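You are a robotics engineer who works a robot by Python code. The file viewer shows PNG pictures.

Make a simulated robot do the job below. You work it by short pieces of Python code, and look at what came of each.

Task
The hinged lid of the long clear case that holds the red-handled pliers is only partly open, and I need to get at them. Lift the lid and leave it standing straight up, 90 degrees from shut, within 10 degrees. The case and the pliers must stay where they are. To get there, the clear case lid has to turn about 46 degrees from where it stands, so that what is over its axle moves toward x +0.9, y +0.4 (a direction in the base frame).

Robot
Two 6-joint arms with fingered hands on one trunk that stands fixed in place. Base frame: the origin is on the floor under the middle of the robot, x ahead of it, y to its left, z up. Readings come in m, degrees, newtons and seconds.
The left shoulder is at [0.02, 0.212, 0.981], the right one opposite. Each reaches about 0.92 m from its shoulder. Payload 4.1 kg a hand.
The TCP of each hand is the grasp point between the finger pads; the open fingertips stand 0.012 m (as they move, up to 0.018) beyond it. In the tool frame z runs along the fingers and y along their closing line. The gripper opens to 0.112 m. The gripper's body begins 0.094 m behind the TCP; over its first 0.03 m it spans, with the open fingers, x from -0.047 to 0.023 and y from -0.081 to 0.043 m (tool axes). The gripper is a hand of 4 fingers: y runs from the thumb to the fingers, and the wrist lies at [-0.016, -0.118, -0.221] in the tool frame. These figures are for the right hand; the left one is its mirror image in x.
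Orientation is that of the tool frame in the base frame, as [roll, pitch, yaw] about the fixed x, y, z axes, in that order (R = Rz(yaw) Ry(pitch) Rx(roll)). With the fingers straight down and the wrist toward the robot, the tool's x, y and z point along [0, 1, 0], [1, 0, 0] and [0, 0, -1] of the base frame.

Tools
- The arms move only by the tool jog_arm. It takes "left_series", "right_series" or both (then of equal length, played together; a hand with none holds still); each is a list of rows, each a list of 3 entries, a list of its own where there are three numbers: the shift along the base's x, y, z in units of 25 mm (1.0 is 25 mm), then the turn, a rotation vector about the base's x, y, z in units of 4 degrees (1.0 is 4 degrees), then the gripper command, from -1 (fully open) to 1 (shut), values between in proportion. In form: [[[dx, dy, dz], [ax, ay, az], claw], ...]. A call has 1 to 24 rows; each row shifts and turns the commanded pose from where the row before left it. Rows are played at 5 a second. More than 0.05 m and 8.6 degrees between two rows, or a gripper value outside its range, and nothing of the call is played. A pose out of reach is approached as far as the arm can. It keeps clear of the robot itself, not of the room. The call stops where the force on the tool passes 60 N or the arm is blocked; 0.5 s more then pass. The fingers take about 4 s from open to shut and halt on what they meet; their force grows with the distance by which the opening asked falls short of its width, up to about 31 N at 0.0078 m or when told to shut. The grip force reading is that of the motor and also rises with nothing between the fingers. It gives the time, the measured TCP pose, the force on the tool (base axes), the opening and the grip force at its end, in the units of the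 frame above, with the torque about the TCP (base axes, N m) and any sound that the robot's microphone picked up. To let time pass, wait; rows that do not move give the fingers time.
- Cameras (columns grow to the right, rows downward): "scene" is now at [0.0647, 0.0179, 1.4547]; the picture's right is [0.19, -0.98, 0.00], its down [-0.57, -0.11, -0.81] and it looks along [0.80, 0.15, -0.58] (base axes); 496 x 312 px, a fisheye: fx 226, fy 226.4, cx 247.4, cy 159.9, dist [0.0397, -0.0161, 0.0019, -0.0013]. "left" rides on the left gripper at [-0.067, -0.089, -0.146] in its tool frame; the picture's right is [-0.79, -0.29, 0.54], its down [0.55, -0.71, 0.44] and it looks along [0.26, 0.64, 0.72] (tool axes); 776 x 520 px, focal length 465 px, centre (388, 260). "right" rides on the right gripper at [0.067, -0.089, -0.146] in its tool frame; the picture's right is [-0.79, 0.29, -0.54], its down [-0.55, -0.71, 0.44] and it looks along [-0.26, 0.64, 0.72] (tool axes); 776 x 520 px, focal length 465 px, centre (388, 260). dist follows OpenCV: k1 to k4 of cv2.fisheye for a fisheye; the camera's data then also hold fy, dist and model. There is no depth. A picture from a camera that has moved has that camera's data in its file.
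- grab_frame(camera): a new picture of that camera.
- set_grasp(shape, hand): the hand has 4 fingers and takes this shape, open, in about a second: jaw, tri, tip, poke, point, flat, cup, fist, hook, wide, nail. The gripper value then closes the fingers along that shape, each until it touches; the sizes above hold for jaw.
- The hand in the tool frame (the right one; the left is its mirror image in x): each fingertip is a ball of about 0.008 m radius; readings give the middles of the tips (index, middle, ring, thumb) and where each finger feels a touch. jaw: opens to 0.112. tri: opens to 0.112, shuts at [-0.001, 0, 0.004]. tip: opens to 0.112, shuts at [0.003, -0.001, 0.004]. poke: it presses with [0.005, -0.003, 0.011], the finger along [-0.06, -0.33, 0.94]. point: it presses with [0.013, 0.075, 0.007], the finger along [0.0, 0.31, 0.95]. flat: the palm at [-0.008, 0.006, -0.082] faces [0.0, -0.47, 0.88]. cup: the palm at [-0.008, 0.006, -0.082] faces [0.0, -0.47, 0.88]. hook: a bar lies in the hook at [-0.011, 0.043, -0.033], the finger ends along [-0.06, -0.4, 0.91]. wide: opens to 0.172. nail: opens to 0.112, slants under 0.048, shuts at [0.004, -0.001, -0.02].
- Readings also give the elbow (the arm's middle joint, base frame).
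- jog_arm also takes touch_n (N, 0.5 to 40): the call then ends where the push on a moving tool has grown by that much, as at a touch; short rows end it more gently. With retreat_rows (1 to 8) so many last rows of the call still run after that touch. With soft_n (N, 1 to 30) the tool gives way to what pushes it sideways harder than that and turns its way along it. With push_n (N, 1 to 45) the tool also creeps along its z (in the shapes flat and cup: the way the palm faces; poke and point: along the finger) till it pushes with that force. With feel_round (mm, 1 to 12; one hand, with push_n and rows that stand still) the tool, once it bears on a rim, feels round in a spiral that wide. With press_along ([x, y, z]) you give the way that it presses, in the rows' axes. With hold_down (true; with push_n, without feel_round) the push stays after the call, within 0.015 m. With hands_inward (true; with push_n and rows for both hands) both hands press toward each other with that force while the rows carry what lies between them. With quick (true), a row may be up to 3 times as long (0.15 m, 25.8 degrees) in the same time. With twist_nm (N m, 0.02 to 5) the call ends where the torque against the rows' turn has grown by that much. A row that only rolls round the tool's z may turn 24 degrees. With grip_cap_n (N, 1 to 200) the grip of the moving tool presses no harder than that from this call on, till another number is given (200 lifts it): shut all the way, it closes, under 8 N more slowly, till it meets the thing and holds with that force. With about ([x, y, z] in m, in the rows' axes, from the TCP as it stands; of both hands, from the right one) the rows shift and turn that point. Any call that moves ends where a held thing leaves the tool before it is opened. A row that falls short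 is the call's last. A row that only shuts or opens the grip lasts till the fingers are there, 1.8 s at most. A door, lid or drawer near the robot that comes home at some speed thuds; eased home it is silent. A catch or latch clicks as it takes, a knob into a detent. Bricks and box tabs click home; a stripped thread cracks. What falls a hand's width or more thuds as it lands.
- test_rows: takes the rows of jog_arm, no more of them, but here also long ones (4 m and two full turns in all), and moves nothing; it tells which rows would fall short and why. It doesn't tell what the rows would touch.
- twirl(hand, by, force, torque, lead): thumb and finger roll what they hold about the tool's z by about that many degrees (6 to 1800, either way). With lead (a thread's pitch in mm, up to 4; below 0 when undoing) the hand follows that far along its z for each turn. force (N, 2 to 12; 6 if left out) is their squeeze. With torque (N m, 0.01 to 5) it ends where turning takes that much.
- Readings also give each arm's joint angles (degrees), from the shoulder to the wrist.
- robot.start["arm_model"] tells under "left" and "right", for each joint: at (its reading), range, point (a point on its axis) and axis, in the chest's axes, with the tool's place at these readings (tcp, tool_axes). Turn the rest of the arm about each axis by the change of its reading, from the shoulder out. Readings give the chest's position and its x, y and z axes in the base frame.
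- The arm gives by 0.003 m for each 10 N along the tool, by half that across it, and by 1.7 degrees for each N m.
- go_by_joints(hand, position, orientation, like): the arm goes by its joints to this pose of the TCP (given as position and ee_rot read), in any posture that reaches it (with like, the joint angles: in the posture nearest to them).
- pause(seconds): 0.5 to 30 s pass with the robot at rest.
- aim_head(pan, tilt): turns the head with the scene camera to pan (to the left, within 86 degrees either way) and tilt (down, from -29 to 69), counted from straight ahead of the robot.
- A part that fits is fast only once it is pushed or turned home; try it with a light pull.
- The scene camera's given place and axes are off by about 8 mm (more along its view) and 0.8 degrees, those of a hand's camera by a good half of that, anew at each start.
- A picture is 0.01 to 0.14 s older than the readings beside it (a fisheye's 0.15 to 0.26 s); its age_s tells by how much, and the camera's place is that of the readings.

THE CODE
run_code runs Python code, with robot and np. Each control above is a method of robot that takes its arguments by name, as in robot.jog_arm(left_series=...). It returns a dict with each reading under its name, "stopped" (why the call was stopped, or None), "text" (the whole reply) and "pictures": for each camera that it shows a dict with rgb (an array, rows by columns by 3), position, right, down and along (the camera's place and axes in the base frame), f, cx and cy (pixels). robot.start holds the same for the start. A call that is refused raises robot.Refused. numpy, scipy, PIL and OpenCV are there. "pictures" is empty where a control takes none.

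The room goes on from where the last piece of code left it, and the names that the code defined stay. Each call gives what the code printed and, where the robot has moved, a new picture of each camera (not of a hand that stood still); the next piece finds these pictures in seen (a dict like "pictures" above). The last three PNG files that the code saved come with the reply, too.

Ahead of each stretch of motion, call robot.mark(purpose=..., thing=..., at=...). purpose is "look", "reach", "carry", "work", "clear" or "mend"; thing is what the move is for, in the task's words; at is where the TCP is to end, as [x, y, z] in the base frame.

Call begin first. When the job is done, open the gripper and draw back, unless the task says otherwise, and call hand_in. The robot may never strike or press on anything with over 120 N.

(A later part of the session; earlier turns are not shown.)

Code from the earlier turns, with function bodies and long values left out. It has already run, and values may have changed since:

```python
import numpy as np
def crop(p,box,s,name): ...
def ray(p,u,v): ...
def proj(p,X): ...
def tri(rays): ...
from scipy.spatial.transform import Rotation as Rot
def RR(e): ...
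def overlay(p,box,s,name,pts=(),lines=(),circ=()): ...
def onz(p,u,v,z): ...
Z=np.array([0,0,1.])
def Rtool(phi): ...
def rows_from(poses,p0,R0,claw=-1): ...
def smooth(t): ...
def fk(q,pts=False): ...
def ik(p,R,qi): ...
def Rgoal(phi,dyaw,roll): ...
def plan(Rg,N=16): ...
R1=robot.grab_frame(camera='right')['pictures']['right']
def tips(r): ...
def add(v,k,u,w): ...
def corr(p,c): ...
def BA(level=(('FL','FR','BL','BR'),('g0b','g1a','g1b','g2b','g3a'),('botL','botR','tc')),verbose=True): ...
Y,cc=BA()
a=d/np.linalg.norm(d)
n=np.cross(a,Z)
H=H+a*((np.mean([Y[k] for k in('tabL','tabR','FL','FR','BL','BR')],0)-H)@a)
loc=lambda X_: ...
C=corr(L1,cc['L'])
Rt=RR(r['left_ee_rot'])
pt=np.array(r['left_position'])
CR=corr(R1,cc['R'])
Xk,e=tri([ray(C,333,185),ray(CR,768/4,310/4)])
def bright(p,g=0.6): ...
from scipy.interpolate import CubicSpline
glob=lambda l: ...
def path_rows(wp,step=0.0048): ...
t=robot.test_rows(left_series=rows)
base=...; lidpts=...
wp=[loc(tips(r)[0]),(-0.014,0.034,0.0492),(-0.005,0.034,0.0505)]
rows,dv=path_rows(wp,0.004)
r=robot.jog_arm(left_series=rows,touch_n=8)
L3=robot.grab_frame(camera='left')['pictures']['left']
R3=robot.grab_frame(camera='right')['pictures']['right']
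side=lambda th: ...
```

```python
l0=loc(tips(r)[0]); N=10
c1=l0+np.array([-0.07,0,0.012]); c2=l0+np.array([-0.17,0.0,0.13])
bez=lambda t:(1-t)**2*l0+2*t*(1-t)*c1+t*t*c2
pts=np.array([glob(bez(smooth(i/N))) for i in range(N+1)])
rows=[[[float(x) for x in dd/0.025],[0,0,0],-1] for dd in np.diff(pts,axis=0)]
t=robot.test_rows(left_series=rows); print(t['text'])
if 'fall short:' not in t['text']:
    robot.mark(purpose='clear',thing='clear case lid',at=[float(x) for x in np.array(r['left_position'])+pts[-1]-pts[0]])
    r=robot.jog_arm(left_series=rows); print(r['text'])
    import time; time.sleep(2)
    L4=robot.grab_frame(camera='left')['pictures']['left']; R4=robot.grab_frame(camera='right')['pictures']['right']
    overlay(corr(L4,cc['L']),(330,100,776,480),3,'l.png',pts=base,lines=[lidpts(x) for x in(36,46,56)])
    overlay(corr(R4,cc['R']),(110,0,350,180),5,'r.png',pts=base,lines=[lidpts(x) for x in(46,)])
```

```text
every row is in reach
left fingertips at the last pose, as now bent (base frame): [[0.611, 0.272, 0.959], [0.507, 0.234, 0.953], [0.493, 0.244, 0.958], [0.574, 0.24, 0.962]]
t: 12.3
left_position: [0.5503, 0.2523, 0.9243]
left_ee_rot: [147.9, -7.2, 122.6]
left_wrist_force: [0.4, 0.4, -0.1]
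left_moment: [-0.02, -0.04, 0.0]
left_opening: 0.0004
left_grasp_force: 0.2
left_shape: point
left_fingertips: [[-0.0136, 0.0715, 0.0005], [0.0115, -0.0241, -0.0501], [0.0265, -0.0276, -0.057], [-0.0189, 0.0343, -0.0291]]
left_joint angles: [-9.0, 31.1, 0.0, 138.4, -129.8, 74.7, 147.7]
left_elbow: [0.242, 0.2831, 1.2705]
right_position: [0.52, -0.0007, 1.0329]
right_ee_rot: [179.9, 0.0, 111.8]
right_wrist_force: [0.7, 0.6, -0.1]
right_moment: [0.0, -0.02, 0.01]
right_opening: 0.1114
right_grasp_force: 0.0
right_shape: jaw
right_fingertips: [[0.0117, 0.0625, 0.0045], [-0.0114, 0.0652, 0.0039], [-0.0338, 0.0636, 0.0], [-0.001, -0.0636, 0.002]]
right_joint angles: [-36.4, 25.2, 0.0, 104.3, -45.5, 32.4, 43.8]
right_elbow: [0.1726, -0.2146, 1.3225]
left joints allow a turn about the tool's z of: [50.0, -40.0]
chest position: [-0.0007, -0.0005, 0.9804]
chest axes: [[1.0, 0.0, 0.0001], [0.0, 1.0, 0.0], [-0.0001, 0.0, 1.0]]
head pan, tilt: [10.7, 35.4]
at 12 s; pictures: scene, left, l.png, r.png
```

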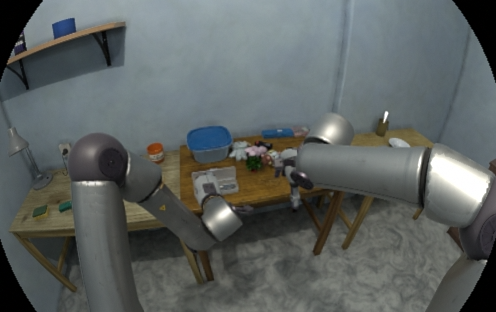

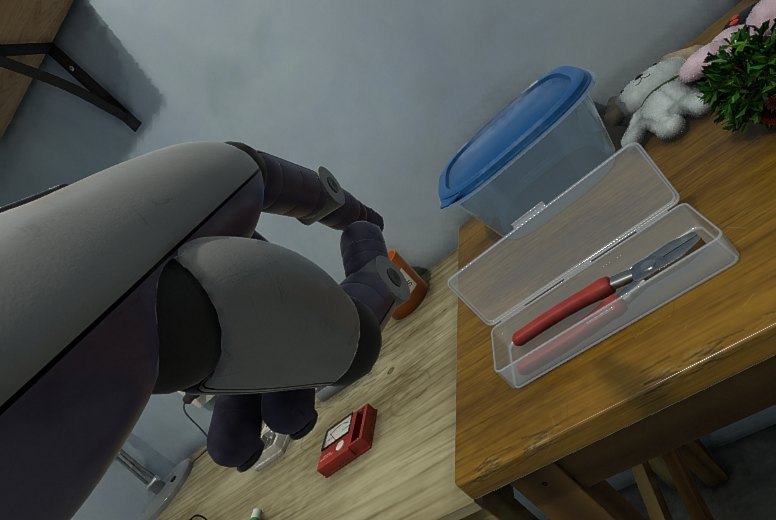

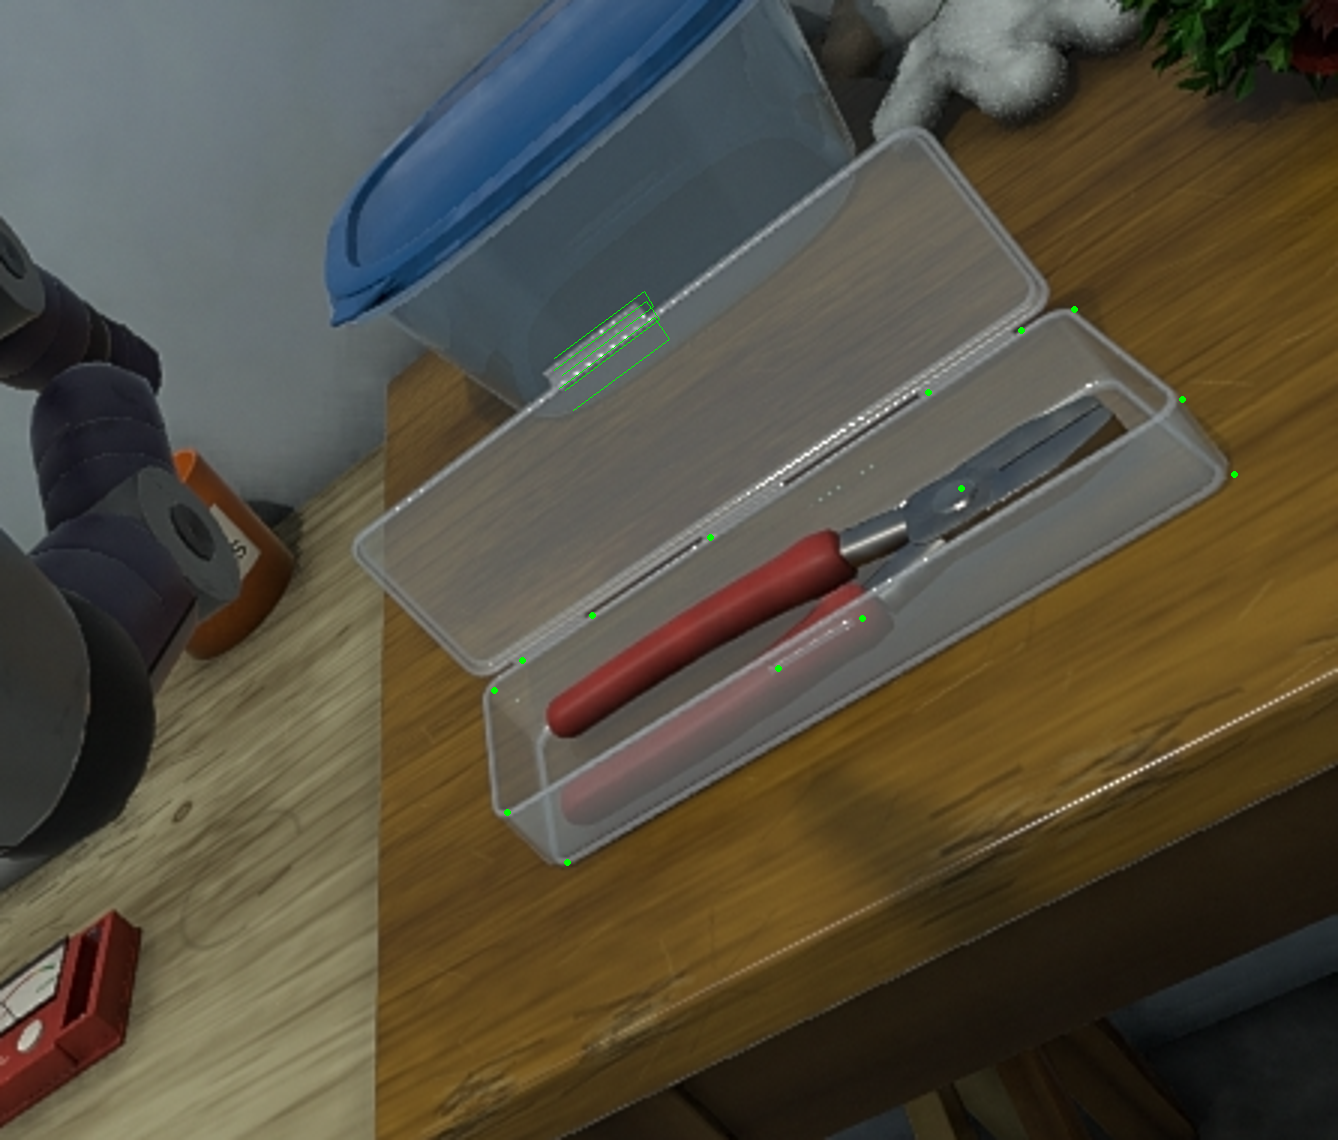

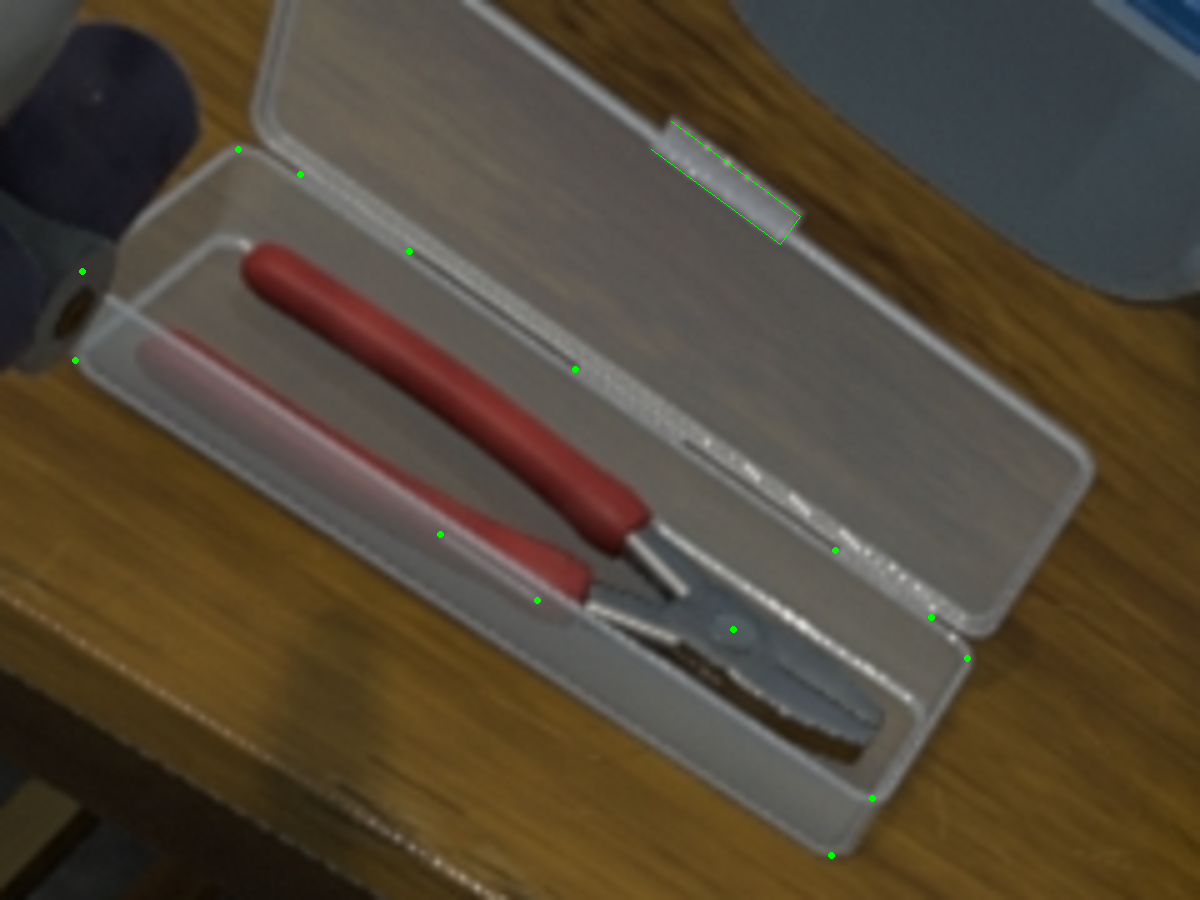

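```python
C4=corr(L4,cc['L']); CR4=corr(R4,cc['R'])
T=lambda l,q:loc(tri([ray(C4,330+l[0]/3,100+l[1]/3),ray(CR4,110+q[0]/5,q[1]/5)])[0])
top=T((915,130),(1092,465)); bot=T((1045,295),(980,635)); print(top,bot,np.degrees(np.arctan2(top[2]-bot[2],bot[0]-top[0])))
# left side edge of the lid, in the plane of the case's left end
def onplane(u,v,aa):
    o,d=ray(C4,330+u/3,100+v/3); return loc(o+d*(aa-(o-H)@a)/(d@a))
p1,p2=onplane(362,565,0.099),onplane(468,668,0.099); print(p1,p2,np.degrees(np.arctan2(p1[2]-p2[2],p2[0]-p1[0])))
robot.mark(purpose='clear',thing='clear case lid',at=[float(x) for x in r['left_position']])
r=robot.set_grasp(shape='jaw',hand='left'); print(r['t'],r['left_opening'])
R5=robot.grab_frame(camera='right')['pictures']['right']
overlay(corr(R5,cc['R']),(110,0,350,180),4,'r.png',pts=base,lines=[lidpts(46)])
```

```text
[ 0.0075 -0.0944  0.0608] [ 0.0023 -0.0937  0.0033] 95.14925938291645
[0.0005 0.099  0.0586] [0.0012 0.099  0.0081] 89.23089946370715
13.2 0.1043
at 13 s; pictures: scene, left, r.png
```

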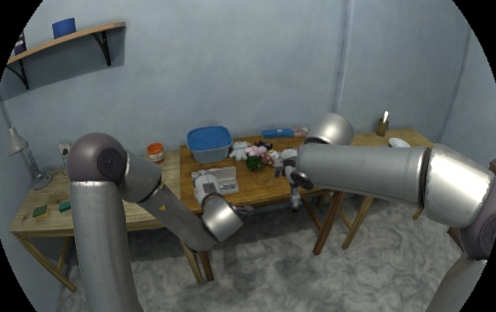

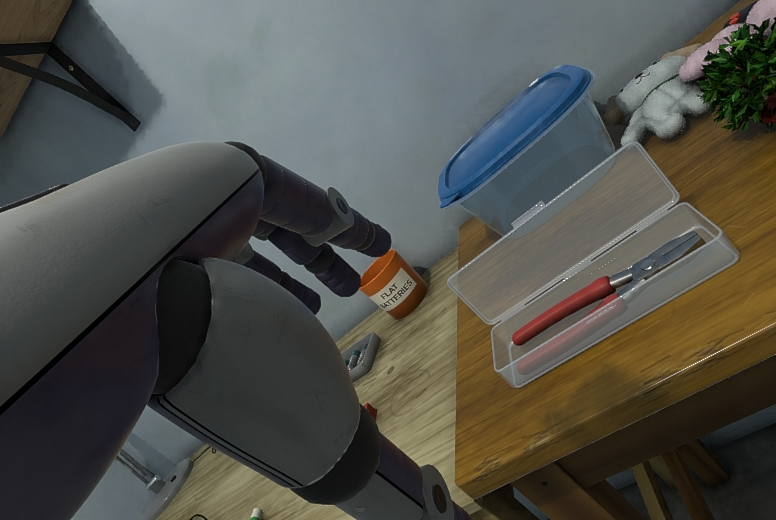

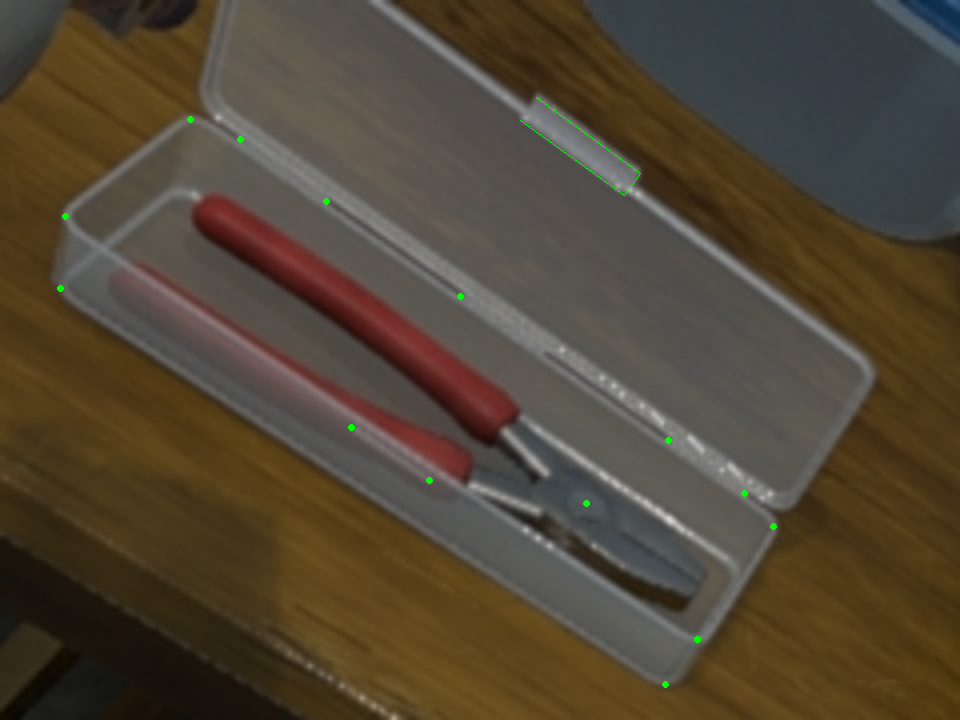

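Request:
hand_in()

```text
Handed in.
```

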